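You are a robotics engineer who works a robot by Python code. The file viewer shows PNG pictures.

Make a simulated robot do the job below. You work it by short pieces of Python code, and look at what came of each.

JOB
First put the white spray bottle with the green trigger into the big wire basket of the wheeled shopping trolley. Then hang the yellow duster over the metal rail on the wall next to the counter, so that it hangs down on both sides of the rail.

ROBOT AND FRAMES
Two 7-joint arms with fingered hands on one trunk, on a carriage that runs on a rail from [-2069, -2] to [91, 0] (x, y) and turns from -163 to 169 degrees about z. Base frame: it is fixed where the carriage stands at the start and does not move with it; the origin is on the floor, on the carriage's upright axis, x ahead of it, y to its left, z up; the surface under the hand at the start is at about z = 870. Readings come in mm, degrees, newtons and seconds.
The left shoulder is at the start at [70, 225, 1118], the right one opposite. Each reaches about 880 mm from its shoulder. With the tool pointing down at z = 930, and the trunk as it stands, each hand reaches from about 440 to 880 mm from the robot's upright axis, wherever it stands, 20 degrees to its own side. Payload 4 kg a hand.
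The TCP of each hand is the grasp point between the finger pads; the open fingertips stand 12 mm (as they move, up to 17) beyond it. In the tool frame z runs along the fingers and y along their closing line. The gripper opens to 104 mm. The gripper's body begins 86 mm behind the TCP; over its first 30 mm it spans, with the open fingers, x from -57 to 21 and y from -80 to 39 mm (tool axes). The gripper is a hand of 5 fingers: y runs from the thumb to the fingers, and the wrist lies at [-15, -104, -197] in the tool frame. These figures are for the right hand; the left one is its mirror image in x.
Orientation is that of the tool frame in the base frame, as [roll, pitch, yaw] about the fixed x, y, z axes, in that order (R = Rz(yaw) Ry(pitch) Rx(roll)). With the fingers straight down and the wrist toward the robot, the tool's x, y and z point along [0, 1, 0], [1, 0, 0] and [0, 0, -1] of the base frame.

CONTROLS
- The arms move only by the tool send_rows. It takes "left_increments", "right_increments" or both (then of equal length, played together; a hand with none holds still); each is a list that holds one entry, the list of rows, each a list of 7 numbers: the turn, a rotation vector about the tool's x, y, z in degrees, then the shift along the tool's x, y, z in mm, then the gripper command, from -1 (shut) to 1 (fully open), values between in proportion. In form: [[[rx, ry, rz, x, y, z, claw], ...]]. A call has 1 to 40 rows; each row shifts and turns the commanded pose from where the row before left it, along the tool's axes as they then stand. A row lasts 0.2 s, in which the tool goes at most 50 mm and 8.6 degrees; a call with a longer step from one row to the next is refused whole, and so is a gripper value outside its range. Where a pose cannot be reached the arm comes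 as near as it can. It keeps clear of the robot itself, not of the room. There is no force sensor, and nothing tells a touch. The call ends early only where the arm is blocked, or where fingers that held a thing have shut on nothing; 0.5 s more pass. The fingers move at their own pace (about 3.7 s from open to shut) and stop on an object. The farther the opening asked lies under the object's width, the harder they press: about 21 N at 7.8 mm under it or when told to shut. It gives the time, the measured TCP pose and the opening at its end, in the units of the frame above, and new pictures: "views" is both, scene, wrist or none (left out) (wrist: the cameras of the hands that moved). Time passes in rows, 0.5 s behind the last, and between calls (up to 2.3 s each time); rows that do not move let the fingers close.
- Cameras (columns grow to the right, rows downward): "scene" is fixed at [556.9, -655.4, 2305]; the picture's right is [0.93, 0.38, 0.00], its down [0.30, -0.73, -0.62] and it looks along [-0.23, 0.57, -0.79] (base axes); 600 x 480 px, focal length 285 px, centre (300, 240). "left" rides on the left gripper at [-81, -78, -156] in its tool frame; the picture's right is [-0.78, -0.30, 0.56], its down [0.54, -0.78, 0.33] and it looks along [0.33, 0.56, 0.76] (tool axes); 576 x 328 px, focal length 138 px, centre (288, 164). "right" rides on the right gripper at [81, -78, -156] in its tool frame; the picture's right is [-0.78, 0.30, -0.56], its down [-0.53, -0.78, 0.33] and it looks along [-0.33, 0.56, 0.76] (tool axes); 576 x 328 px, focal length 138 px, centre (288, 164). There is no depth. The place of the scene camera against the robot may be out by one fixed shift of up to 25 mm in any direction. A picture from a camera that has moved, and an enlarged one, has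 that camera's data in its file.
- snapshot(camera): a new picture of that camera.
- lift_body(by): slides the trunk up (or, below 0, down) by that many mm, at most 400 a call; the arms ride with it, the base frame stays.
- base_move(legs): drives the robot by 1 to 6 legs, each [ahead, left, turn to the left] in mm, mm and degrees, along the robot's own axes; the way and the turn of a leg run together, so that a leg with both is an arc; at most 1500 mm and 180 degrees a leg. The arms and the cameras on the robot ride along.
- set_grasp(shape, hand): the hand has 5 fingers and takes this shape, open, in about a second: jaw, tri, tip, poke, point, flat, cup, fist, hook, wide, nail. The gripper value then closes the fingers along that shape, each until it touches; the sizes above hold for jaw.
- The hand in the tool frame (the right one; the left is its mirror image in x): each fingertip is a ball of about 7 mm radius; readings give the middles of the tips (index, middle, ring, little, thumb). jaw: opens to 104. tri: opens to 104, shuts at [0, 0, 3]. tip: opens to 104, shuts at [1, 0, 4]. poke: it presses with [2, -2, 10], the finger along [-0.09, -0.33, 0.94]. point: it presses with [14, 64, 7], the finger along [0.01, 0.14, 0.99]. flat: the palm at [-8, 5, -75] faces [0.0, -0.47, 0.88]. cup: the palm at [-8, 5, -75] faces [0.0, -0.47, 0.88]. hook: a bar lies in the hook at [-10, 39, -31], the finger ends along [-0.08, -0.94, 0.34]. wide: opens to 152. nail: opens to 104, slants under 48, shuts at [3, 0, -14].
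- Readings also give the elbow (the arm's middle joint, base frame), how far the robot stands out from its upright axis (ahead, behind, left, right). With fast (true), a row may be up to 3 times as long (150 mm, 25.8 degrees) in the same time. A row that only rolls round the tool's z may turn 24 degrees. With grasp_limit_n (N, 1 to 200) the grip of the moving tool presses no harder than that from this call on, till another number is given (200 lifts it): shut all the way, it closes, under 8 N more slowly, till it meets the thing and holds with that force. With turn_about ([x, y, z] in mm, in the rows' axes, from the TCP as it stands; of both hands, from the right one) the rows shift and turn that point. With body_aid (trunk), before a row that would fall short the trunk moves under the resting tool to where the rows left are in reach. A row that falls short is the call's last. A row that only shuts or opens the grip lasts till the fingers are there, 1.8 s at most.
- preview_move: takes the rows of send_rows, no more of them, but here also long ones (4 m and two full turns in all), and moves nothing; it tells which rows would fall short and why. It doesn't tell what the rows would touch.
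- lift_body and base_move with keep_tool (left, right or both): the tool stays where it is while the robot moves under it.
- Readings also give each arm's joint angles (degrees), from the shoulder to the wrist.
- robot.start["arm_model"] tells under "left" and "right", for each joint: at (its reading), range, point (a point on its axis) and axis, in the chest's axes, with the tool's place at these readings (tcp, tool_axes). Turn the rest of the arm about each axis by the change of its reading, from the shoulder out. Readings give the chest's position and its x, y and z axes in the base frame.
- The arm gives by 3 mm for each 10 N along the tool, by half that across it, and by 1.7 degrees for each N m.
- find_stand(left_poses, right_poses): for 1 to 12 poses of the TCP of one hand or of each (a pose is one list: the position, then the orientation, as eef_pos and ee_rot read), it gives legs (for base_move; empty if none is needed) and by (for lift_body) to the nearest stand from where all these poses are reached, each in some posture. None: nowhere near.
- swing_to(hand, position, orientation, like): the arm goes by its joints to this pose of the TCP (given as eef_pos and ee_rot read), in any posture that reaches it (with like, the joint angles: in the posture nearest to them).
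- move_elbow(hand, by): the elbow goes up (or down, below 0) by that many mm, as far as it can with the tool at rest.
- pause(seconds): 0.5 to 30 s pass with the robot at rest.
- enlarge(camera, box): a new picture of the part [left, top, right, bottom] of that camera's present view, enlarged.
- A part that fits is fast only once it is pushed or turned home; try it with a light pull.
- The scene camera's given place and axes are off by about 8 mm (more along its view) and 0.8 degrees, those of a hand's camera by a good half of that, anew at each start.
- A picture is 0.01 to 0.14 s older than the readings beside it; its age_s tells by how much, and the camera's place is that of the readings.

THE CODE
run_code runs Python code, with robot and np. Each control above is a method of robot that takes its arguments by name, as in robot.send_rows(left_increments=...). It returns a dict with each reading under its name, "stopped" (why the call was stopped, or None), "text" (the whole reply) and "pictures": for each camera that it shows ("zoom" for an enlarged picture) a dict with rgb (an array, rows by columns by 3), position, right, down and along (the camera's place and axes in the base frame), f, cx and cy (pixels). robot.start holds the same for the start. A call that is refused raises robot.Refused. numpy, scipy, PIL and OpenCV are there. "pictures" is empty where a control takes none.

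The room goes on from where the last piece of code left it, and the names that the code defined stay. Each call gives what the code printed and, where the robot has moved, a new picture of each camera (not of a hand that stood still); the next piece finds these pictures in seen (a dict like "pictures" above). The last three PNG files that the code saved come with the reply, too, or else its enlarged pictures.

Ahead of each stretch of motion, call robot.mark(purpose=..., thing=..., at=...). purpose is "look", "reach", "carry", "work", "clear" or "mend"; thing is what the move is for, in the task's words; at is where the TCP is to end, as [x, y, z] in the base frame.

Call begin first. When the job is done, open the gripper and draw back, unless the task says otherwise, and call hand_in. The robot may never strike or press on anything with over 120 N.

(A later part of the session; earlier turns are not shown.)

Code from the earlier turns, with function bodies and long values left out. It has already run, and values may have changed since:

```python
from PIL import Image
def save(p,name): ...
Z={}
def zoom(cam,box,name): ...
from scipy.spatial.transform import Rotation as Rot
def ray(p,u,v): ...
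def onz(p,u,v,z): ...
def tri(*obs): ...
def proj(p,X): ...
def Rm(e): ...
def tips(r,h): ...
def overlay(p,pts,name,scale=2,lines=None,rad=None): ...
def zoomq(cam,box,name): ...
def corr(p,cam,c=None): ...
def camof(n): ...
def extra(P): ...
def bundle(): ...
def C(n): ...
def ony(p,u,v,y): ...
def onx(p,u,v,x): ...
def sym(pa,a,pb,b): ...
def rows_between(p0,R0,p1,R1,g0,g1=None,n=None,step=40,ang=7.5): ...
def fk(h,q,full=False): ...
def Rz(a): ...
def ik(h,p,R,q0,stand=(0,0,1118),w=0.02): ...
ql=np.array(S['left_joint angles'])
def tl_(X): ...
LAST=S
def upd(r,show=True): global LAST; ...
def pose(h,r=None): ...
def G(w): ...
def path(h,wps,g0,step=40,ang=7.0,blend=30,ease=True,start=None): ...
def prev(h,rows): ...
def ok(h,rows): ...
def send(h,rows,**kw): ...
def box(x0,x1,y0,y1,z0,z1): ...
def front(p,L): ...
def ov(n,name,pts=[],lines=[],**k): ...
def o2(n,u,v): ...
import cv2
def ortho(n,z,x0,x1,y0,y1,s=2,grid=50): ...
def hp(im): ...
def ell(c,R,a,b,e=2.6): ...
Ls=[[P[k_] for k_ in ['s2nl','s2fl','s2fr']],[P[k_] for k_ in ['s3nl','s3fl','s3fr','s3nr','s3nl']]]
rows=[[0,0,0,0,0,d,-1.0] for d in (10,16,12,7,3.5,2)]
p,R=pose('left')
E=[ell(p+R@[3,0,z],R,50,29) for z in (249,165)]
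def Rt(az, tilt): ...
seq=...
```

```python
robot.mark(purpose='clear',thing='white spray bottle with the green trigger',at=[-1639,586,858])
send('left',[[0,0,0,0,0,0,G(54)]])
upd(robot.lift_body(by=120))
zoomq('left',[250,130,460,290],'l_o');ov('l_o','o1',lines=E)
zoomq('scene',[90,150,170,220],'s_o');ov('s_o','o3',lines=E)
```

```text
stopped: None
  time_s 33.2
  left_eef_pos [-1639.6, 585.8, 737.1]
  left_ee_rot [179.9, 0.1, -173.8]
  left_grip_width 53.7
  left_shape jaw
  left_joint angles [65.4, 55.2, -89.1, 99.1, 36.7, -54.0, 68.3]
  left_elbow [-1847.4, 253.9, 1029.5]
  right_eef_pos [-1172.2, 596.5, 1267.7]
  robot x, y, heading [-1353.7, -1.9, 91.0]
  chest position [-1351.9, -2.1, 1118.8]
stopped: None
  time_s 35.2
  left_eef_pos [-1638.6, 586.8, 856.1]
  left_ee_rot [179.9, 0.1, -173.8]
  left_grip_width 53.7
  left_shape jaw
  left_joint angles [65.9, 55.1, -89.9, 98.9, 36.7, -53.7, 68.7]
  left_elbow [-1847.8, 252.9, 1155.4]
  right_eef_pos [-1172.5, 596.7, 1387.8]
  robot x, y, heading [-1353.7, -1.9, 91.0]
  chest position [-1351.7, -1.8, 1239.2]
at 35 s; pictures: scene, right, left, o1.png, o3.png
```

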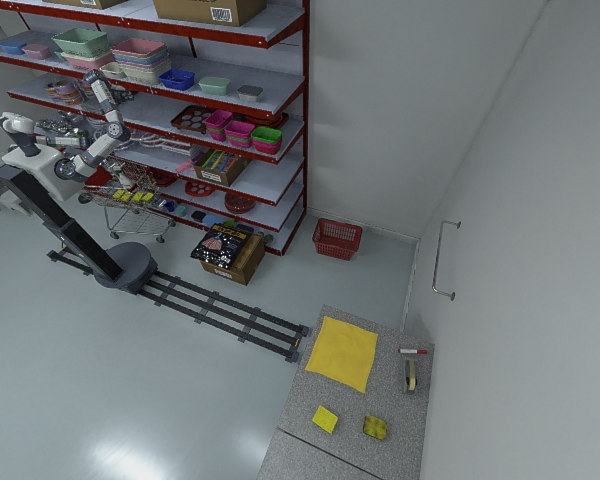

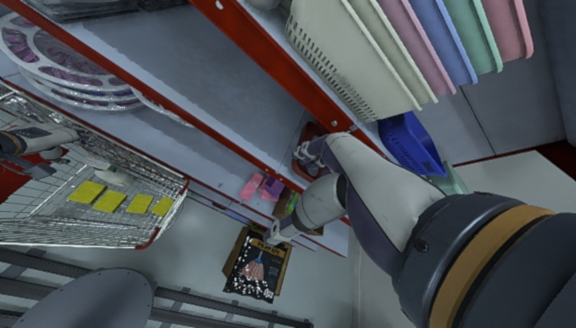

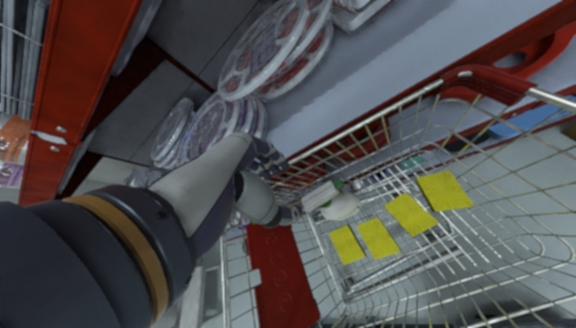

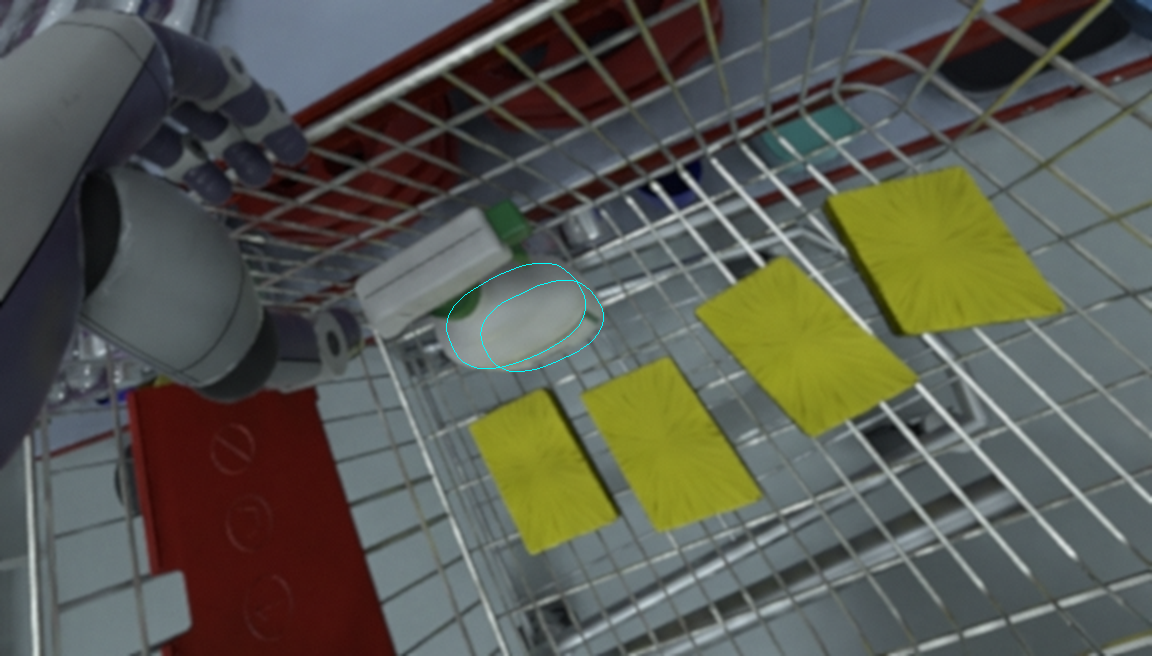

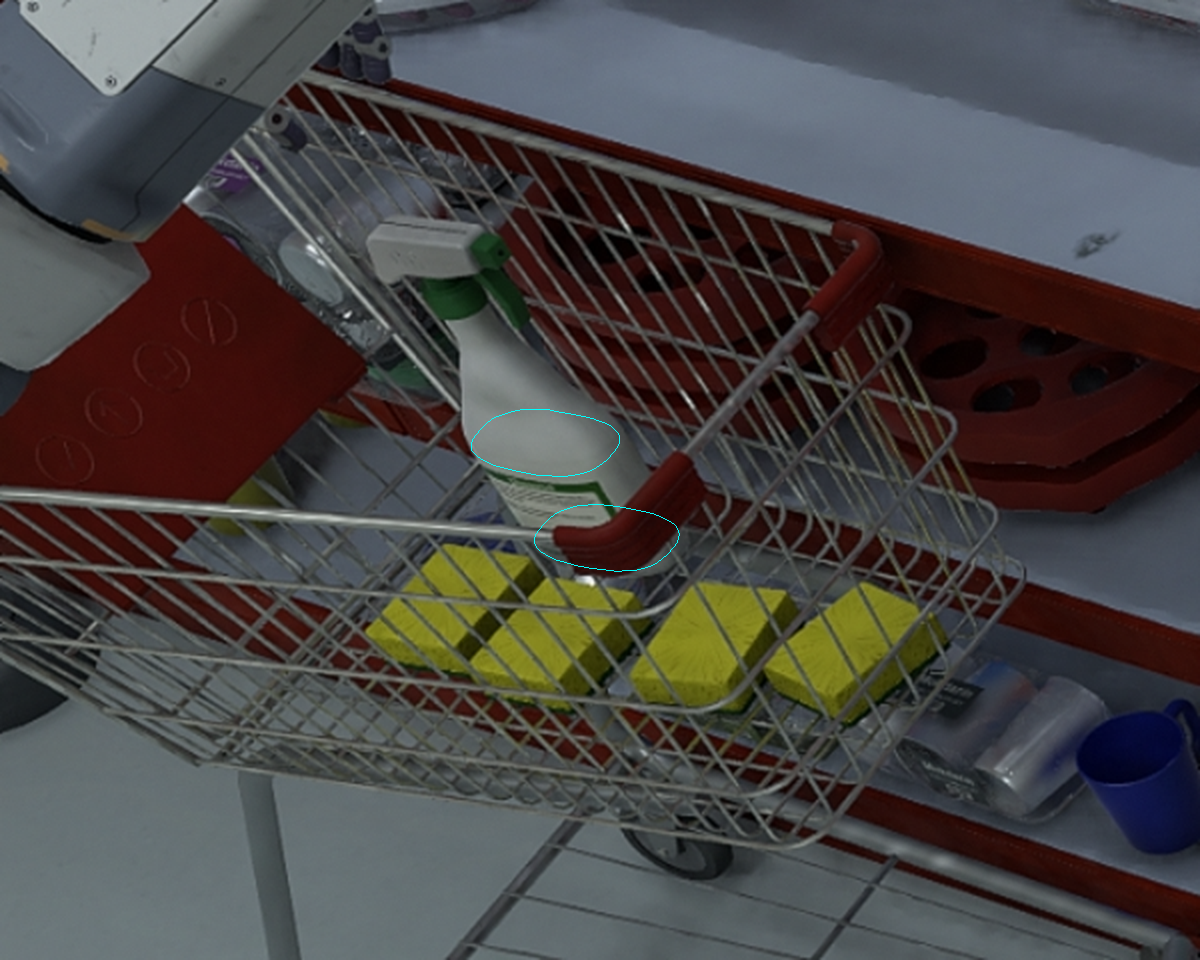

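```python
Z['r_p']=seen['right']
print('cream basket corner',tri((C('r_p'),510,96),(C('s_shelves'),287,132)))
zoomq('scene',[290,295,410,400],'s_d')
Image.fromarray(ortho('s_d',873,400,800,-400,20)).save('o1.png')
Image.fromarray(ortho('l_b',873,400,800,-400,20)).save('o2.png')
print(tri((C('l_b'),1130/2,571/2),(C('s_counter'),163,79),(C('l_counter'),403,303)))
print(tri((C('l_c'),870/2,642/2),(C('s_counter'),163,79),(C('l_counter'),403,303)))
```

```text
cream basket corner (array([-999.2,  784.6, 1561.9]), [35.5, 35.5])
(array([457.7, -67. , 872. ]), [1.8, 1.2, 0.7])
(array([458.6, -66.8, 871.6]), [0.3, 0.3, 0.3])
at 35 s; pictures: o1.png, o2.png
```

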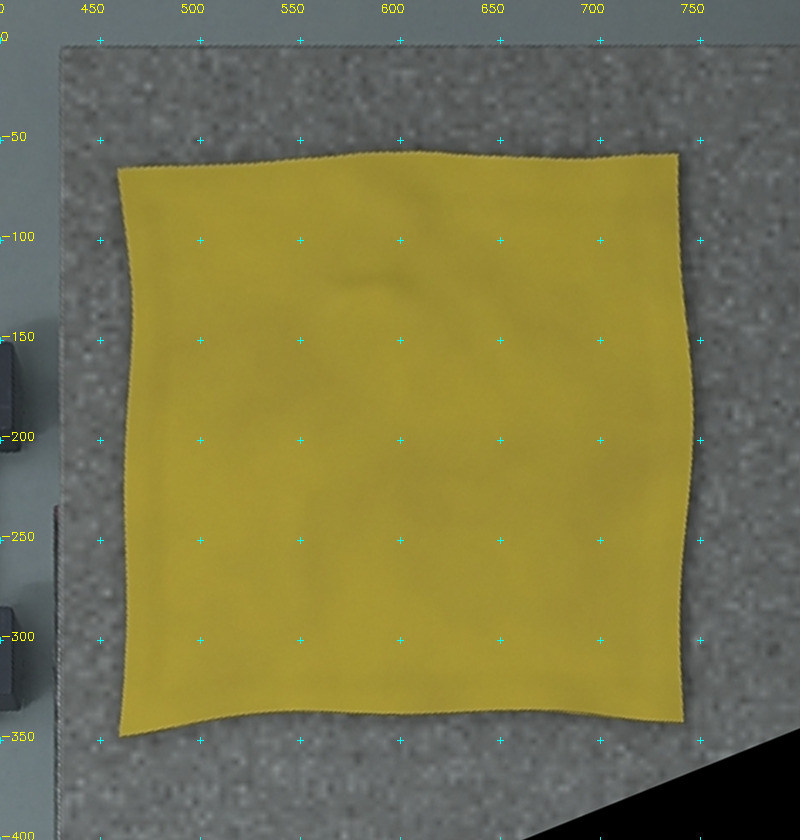

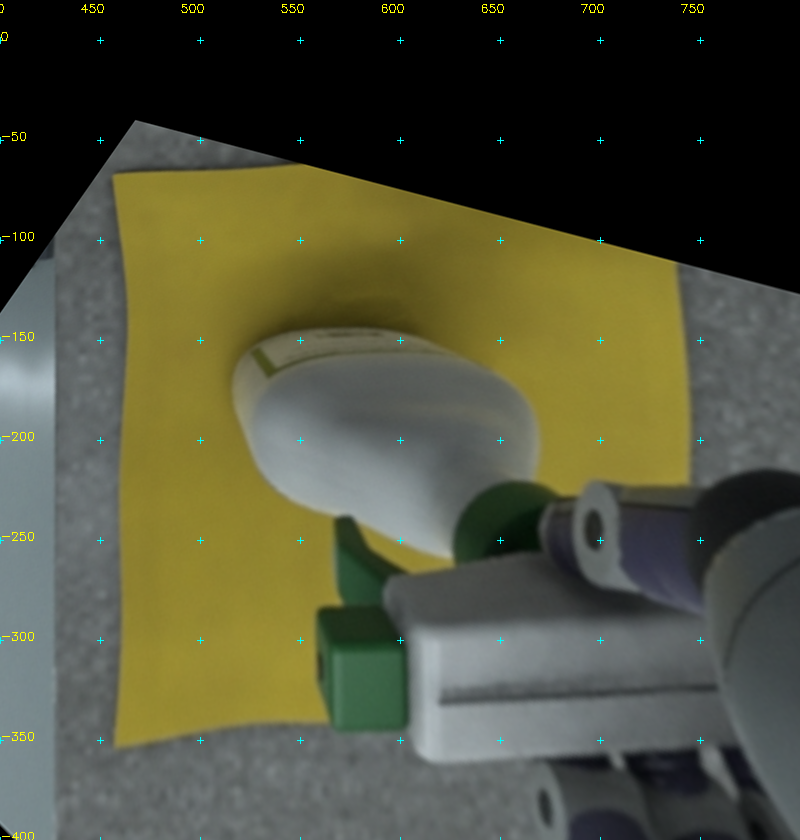

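```python
robot.mark(purpose='reach',thing='yellow duster',at=[505,-112,881])
bx,by_,hd=LAST['robot x, y, heading']
rel=Rz(20)@np.array([505-86,-112,985.])
pt=Rz(hd)@rel+[bx,0,0]
rows,_=path('left',[(pt,Rt(hd-25,0),G(54))],G(54))
if ok('left',rows):
    send('left',rows)
    d=Rz(-hd)@np.array([86-bx,0,0])
    if LAST['stopped'] is None:
        upd(robot.base_move(legs=[[float(d[0]),float(d[1]),0],[0,0,-20-hd]]))
```

```text
every row is in reach
stopped: None
  time_s 37.7
  left_eef_pos [-1400.8, 429.6, 985.5]
  left_ee_rot [179.9, -0.2, 155.9]
  left_grip_width 53.7
  left_shape jaw
  left_joint angles [75.6, 38.5, -87.2, 132.0, 42.8, -79.4, 70.3]
  left_elbow [-1776.1, 332.1, 1171.0]
  right_eef_pos [-1172.9, 596.5, 1387.7]
  robot x, y, heading [-1353.7, -1.9, 91.0]
  chest position [-1351.7, -2.2, 1238.9]
stopped: None
  time_s 49.6
  left_eef_pos [511.4, -112.5, 985.1]
  left_ee_rot [179.9, -0.2, 44.3]
  left_grip_width 53.7
  left_shape jaw
  left_joint angles [75.6, 38.5, -87.2, 132.0, 42.8, -79.3, 70.3]
  left_elbow [560.1, 274.1, 1172.1]
  right_eef_pos [583.0, -384.9, 1387.9]
  robot x, y, heading [89.7, -1.0, -20.5]
  chest position [90.5, 0.7, 1239.1]
at 50 s; pictures: scene, right, left
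```

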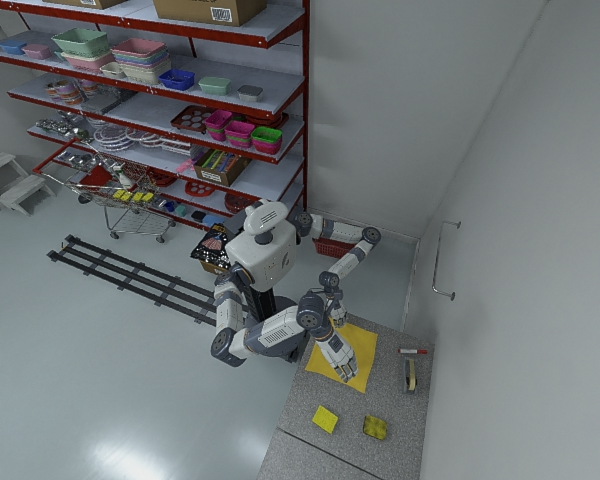

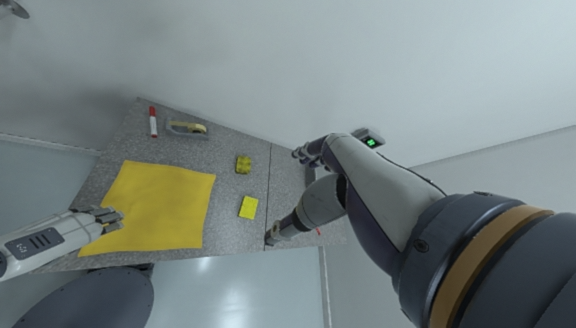

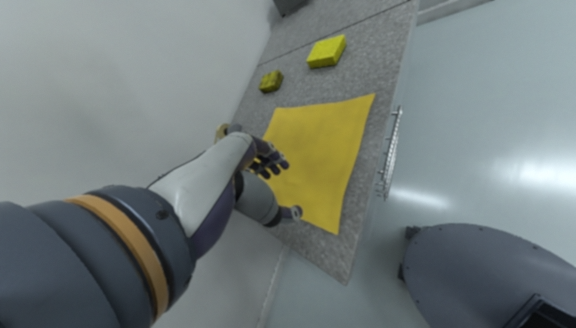

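```python
Z['l_q']=seen['left'];Z['r_q']=seen['right']
zoomq('left',[230,80,420,290],'l_q2');zoomq('right',[60,140,240,270],'r_q2')
print(onz(C('l_q'),338,235,873),onz(C('l_q'),375,94,873),LAST['left_fingertips'])
Rd=Rt(-45,0)
rows,_=path('left',[([505,-112,886],Rd,G(54))],G(54),step=28)
rows+=[[0,0,0,0,0,4,G(54)],[0,0,0,0,0,2,G(54)]]
if ok('left',rows): send('left',rows)
print(tips(LAST,'left'))
zoomq('left',[220,120,380,260],'l_r');ov('l_r','o1',pts=tips(LAST,'left'),rad=7)
zoomq('right',[20,170,160,280],'r_r');ov('r_r','o2',pts=tips(LAST,'left'),rad=7)
ov('l_q2','o3')
```

```text
[457.6 -65.  873. ] [ 460.6 -349.8  873. ] [[-5.8, 33.9, 4.5], [11.3, 33.6, 4.2], [27.9, 34.3, -0.2], [41.3, 36.6, -12.1], [0.1, -34.9, 2.9]]
every row is in reach
stopped: None
  time_s 51.4
  left_eef_pos [505.4, -112.1, 883.6]
  left_ee_rot [179.7, -0.2, 44.8]
  left_grip_width 53.8
  left_shape jaw
  left_joint angles [64.0, 37.5, -95.0, 126.0, 25.5, -72.3, 73.0]
  left_elbow [541.2, 273.4, 1113.8]
  right_eef_pos [580.6, -385.0, 1389.1]
  robot x, y, heading [89.6, -1.0, -20.5]
  chest position [90.5, 0.9, 1239.0]
[[ 525.2 -140.2  879.3]
 [ 537.1 -128.   879.6]
 [ 549.4 -116.8  884.1]
 [ 560.4 -109.   896. ]
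 [ 481.4  -86.2  880.5]]
at 51 s; pictures: scene, left, o1.png, o2.png, o3.png
```

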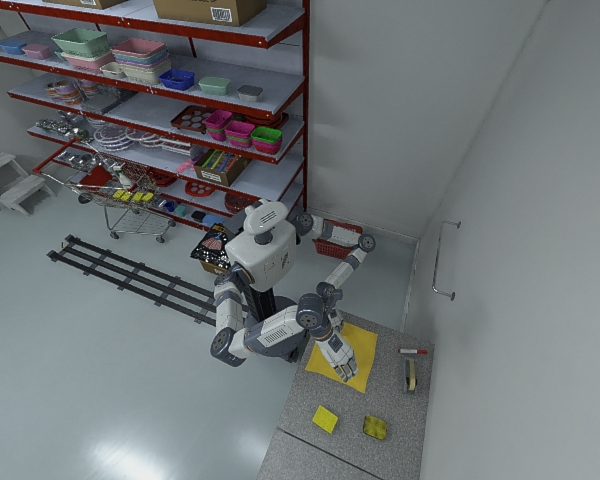

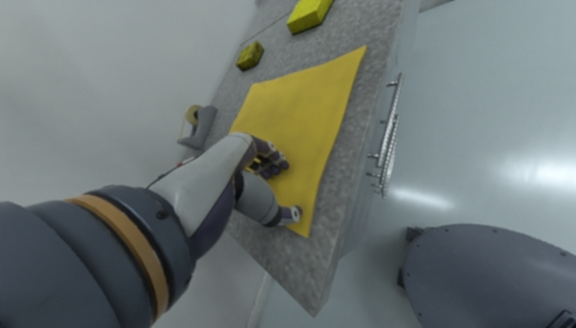

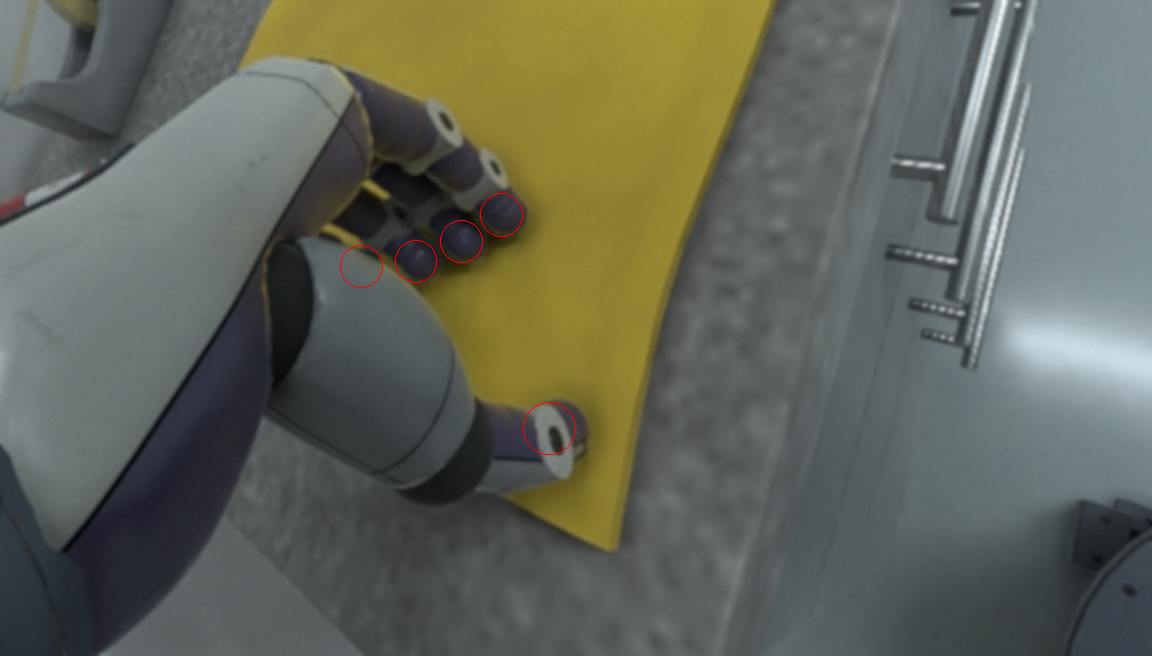

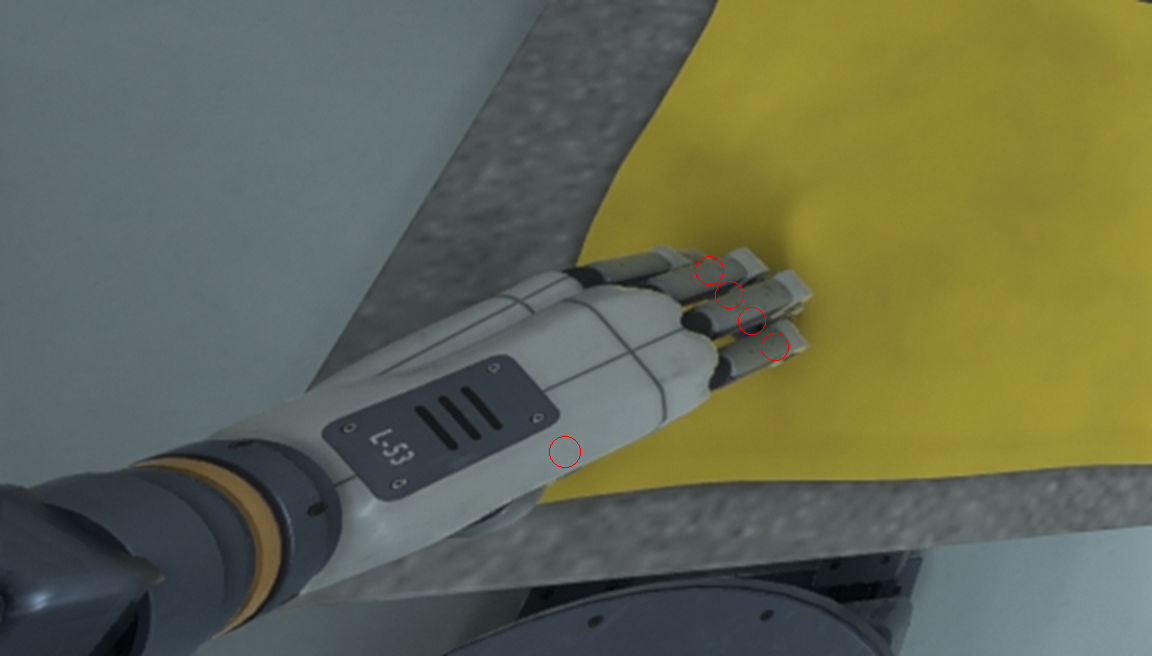

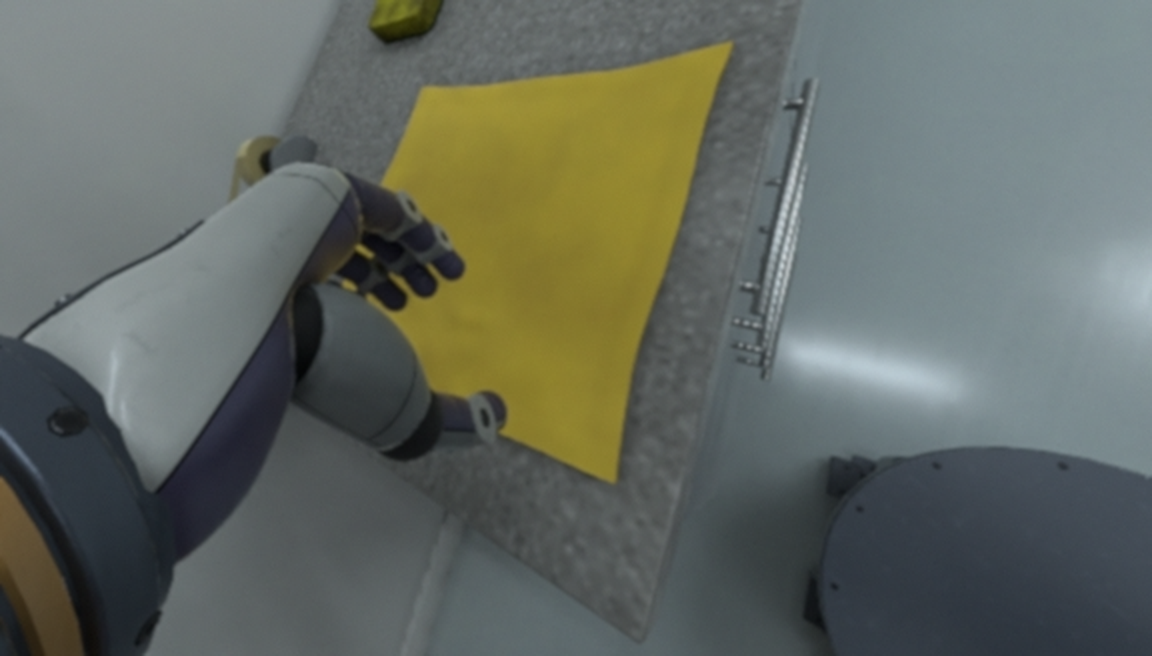

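```python
send('left',[[0,0,0,0,0,0,-1.0]]*2)
print(LAST['left_fingertips'])
zoomq('left',[220,120,380,260],'l_r');ov('l_r','o1')
```

```text
stopped: None
  time_s 54.6
  left_eef_pos [504.5, -111.8, 884.2]
  left_ee_rot [179.8, -0.2, 44.7]
  left_grip_width 0.3
  left_shape jaw
  left_joint angles [64.1, 37.4, -95.0, 126.0, 25.7, -72.4, 72.9]
  left_elbow [540.3, 274.8, 1111.0]
  right_eef_pos [580.6, -385.4, 1389.0]
  robot x, y, heading [89.6, -1.0, -20.5]
  chest position [90.5, 0.7, 1238.9]
[[-8.2, 3.5, 5.4], [11.6, 5.2, 4.0], [27.8, 0.1, 0.4], [41.2, 1.4, -11.9], [-0.5, -10.8, 4.2]]
at 55 s; pictures: scene, left, o1.png
```

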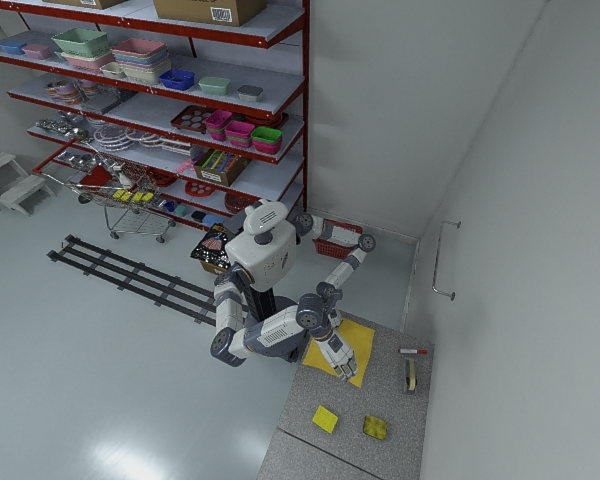

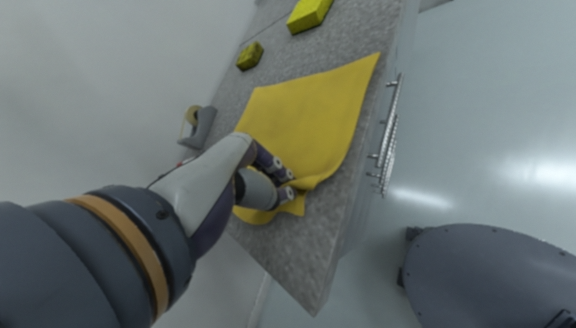

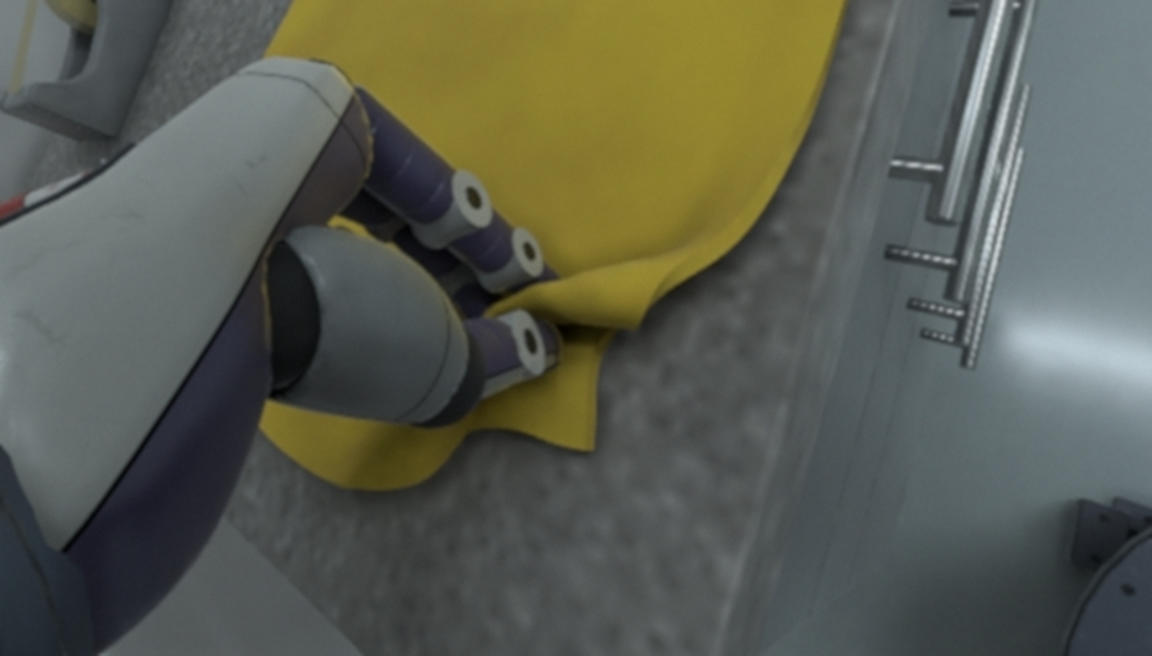

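```python
robot.mark(purpose='carry',thing='yellow duster',at=[968,410,1200])
p,R=pose('left');p[2]=880.3
rows,_=path('left',[([510,-116,940],Rd,-1),([570,-140,1110],Rt(-32,20),-1),([610,-90,1265],Rt(-18,38),-1)],-1,step=28,start=(p,R))
if ok('left',rows): send('left',rows)
print(LAST['left_fingertips'])
zoomq('left',[200,100,420,290],'l_s');ov('l_s','o1')
zoomq('right',[0,20,260,280],'r_s');ov('r_s','o2')
zoomq('scene',[300,260,420,370],'s_s');ov('s_s','o3')
```

```text
every row is in reach
stopped: None
  time_s 58.5
  left_eef_pos [611.8, -88.4, 1264.4]
  left_ee_rot [142.4, 0.2, 72.1]
  left_grip_width 0.3
  left_shape jaw
  left_joint angles [97.5, 37.3, -71.1, 133.7, 33.6, -105.0, 81.3]
  left_elbow [565.7, 266.1, 1281.5]
  right_eef_pos [582.9, -386.7, 1388.9]
  robot x, y, heading [89.7, -1.0, -20.5]
  chest position [91.6, -0.5, 1239.3]
[[-7.9, 5.2, 5.1], [10.7, 5.7, 4.7], [27.8, 0.1, 0.4], [41.2, 1.4, -11.9], [1.1, -8.8, 3.6]]
at 59 s; pictures: scene, left, o1.png, o2.png, o3.png
```

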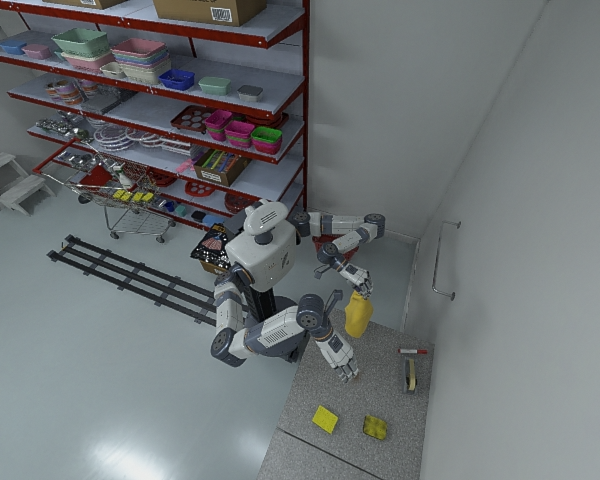

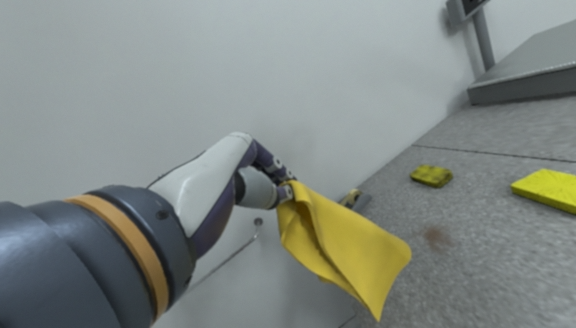

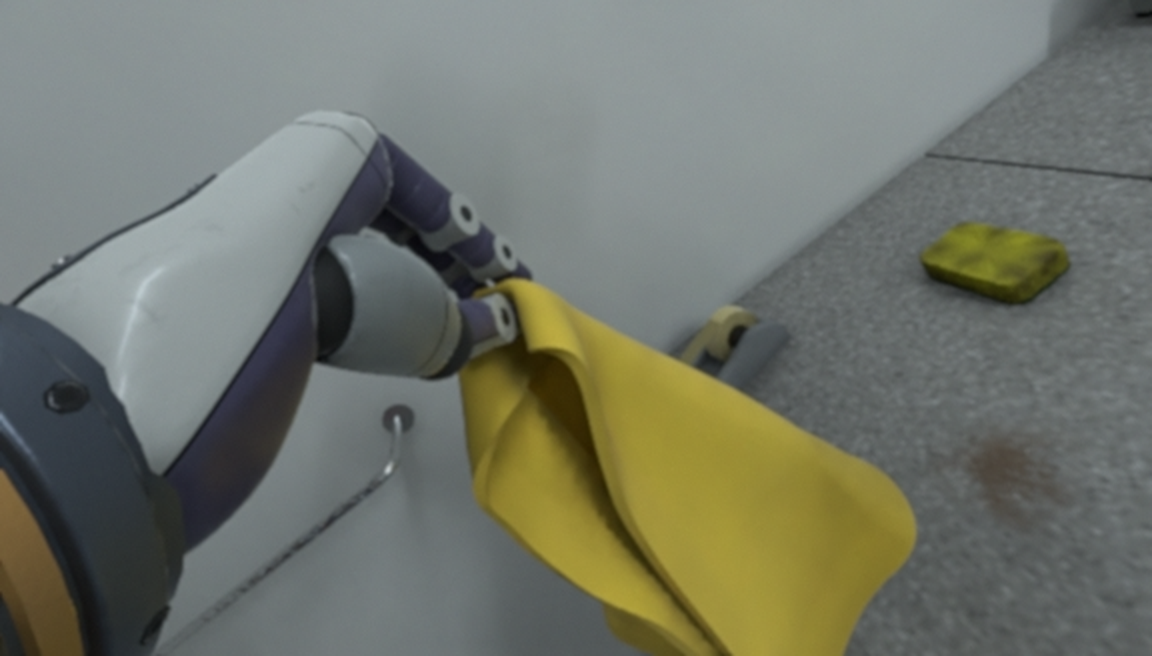

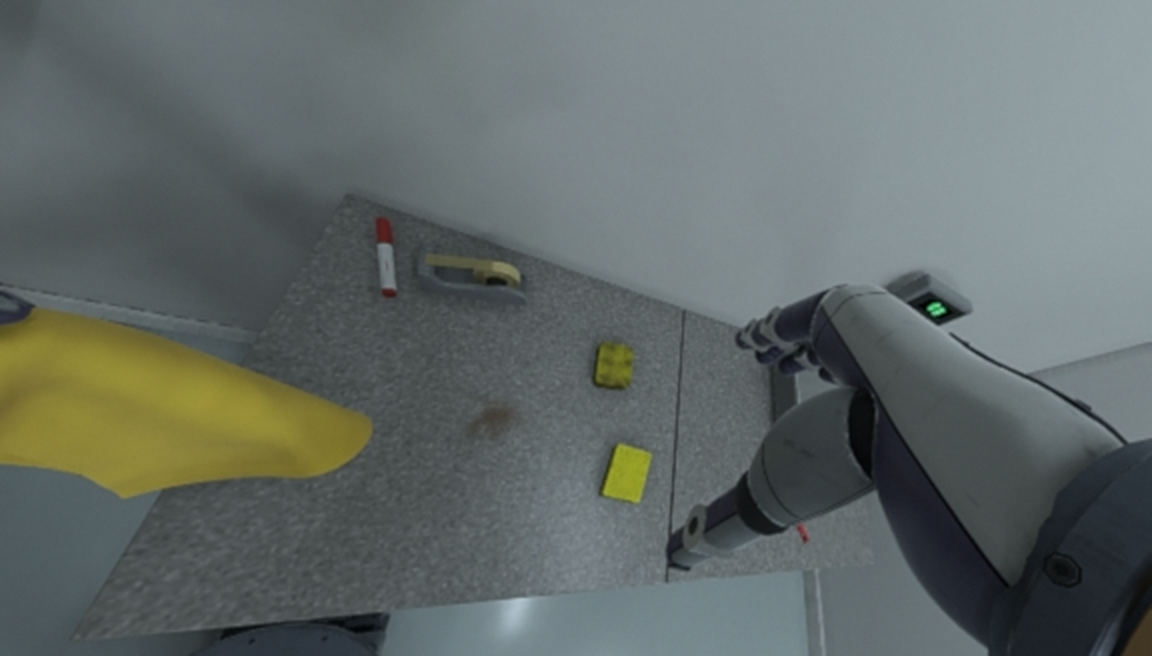

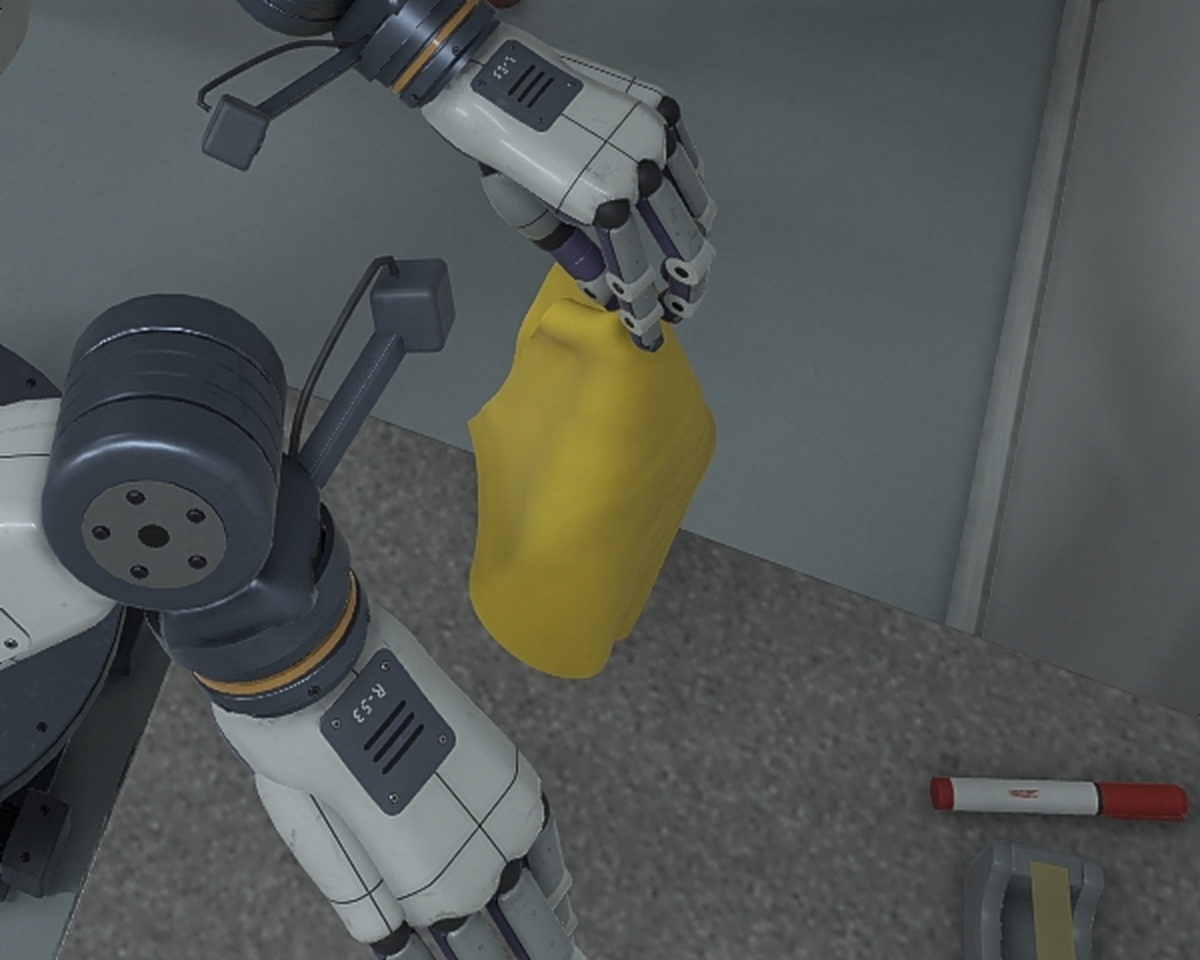

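```python
def mask(p):
    h=cv2.cvtColor(p['rgb'],cv2.COLOR_RGB2HSV);m=((h[...,0]>15)&(h[...,0]<30)&(h[...,1]>120)).astype('u1')
    n,l,st,_=cv2.connectedComponentsWithStats(m);return l==1+np.argmax(st[1:,4])
def hull(names,c,zs,half=150):
    tiles=[]
    for z in zs:
        xs=np.arange(c[0]-half,c[0]+half,1.);ys=np.arange(c[1]+half,c[1]-half,-1.);X,Y=np.meshgrid(xs,ys)
        im=np.zeros(X.shape+(3,),'u1');im[:]=255
        for i,n in enumerate(names):
            p=C(n);m=mask(p);D=np.stack([X,Y,np.full_like(X,z)],-1)-p['position'];zz=D@p['along']
            u=p['cx']+p['f']*(D@p['right'])/zz;v=p['cy']+p['f']*(D@p['down'])/zz
            ins=(zz>0)&(u>=0)&(v>=0)&(u<m.shape[1])&(v<m.shape[0])
            val=np.where(ins,m[np.clip(v.astype(int),0,m.shape[0]-1),np.clip(u.astype(int),0,m.shape[1]-1)],True)
            im[...,i]=val*255
        al=im.min(2)>0;im[~al]//=3
        cv2.drawMarker(im,(half,half),(255,0,0),0,10);cv2.putText(im,str(int(z-c[2])),(5,15),0,.5,(255,255,0));im[0]=im[:,0]=128
        if al.any(): print(int(z-c[2]),'x',X[al].min()-c[0],X[al].max()-c[0],'y',Y[al].min()-c[1],Y[al].max()-c[1])
        tiles.append(im[:2*half,:2*half])
    return np.vstack([np.hstack(tiles[i:i+4]) for i in range(0,len(tiles),4)])
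zoomq('left',[240,160,440,328],'l_s2');ov('l_s2','o1')
c=np.round(pose('left')[0])
Image.fromarray(hull(['l_s2','r_s','s_s'],c,c[2]-np.arange(30,390,30))).save('o2.png')
print('flange',tri((C('l_s'),199,209),(C('s_rail'),311,385),(C('r_rail'),420,161),(C('l_rail'),333,50)))
```

```text
-30 x -150.0 16.0 y -131.0 150.0
-60 x -58.0 24.0 y -50.0 41.0
-90 x -60.0 33.0 y -58.0 48.0
-120 x -60.0 40.0 y -66.0 63.0
-150 x -60.0 47.0 y -77.0 74.0
-180 x -60.0 54.0 y -85.0 108.0
-210 x -59.0 60.0 y -91.0 125.0
-240 x -60.0 63.0 y -83.0 141.0
-270 x -60.0 65.0 y -72.0 150.0
-300 x -60.0 66.0 y -60.0 150.0
-330 x -59.0 64.0 y -48.0 150.0
-360 x -58.0 64.0 y -35.0 150.0
flange (array([1005.9,  178.7, 1054.8]), [2.5, 0.2, 2.4, 1.1])
at 61 s; pictures: o1.png, o2.png
```

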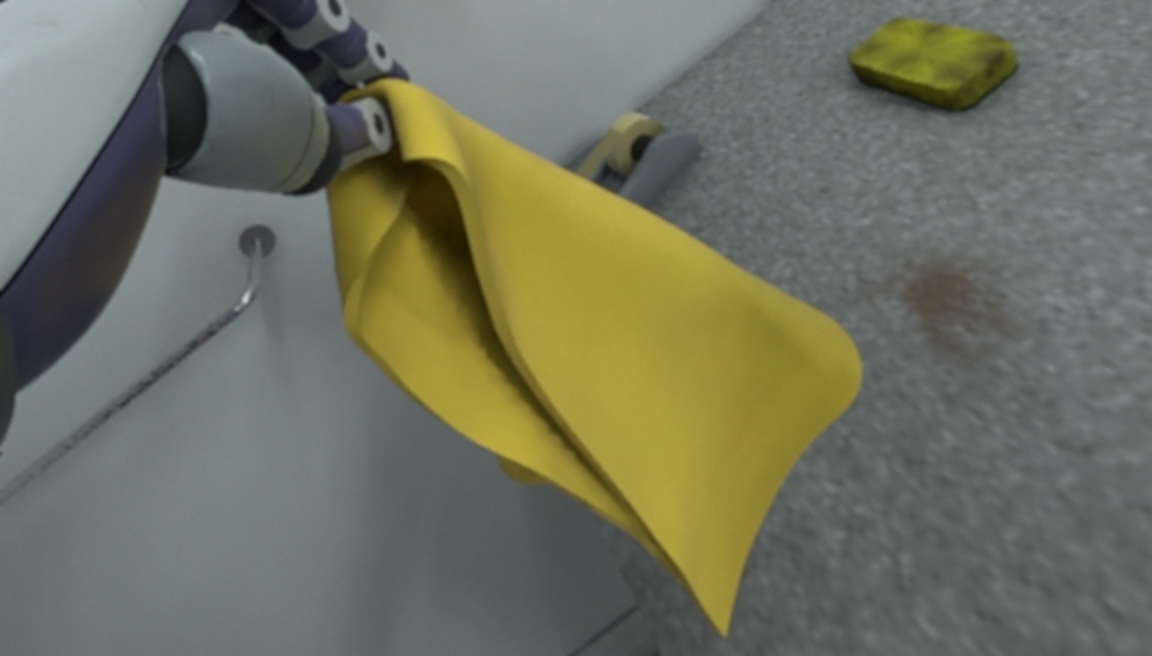

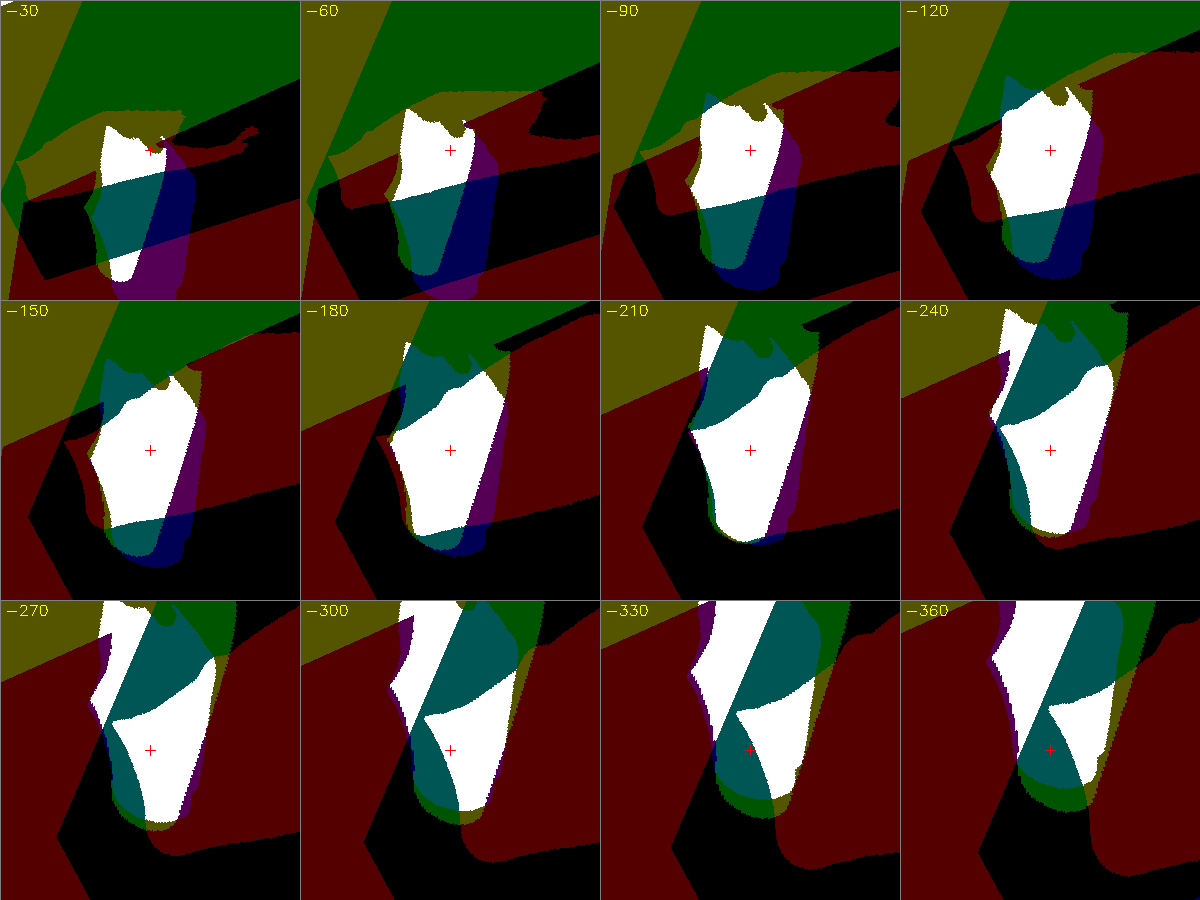

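```python
rows,ps=path('left',[([790,200,1410],Rt(-6,42),-1),([978,380,1415],Rt(0,42),-1)],-1,step=34,blend=70)
if ok('left',rows): send('left',rows)
```

```text
every row is in reach
stopped: None
  time_s 68.0
  left_eef_pos [976.7, 381.7, 1413.0]
  left_ee_rot [137.8, -0.1, 90.2]
  left_grip_width 0.3
  left_shape jaw
  left_joint angles [105.9, 58.1, -58.1, 46.0, 59.4, -48.3, 1.1]
  left_elbow [504.5, 384.8, 1303.6]
  right_eef_pos [583.2, -386.4, 1388.8]
  robot x, y, heading [89.7, -1.0, -20.5]
  chest position [90.8, -0.4, 1238.8]
at 68 s; pictures: scene, left
```

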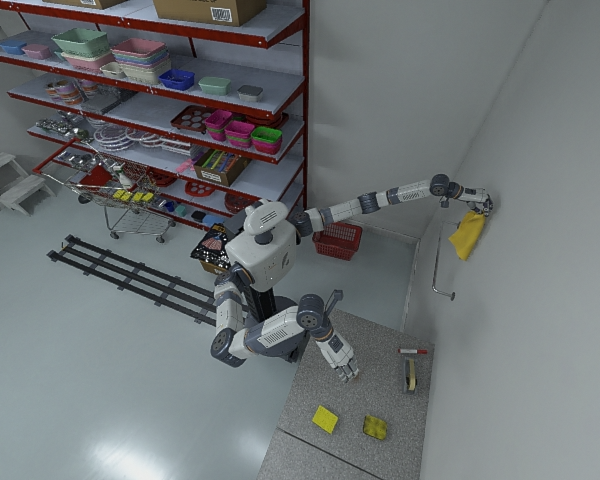

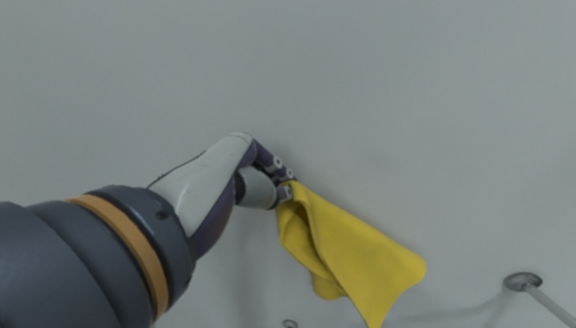

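```python
RAIL=[[[1007,180,1053],[920,180,1053]]+[[920,y,1053] for y in range(200,660,20)]+[[920,660,1053],[1007,660,1053]]]
zoomq('left',[240,160,576,328],'l_u');ov('l_u','o1',lines=RAIL)
zoomq('scene',[410,175,520,310],'s_u');ov('s_u','o2',lines=RAIL,pts=tips(LAST,'left'),rad=7)
c=np.round(pose('left')[0])
zoomq('scene',[430,195,500,270],'s_u2');ov('s_u2','o3')
```

```text
at 71 s; pictures: o1.png, o2.png, o3.png
```

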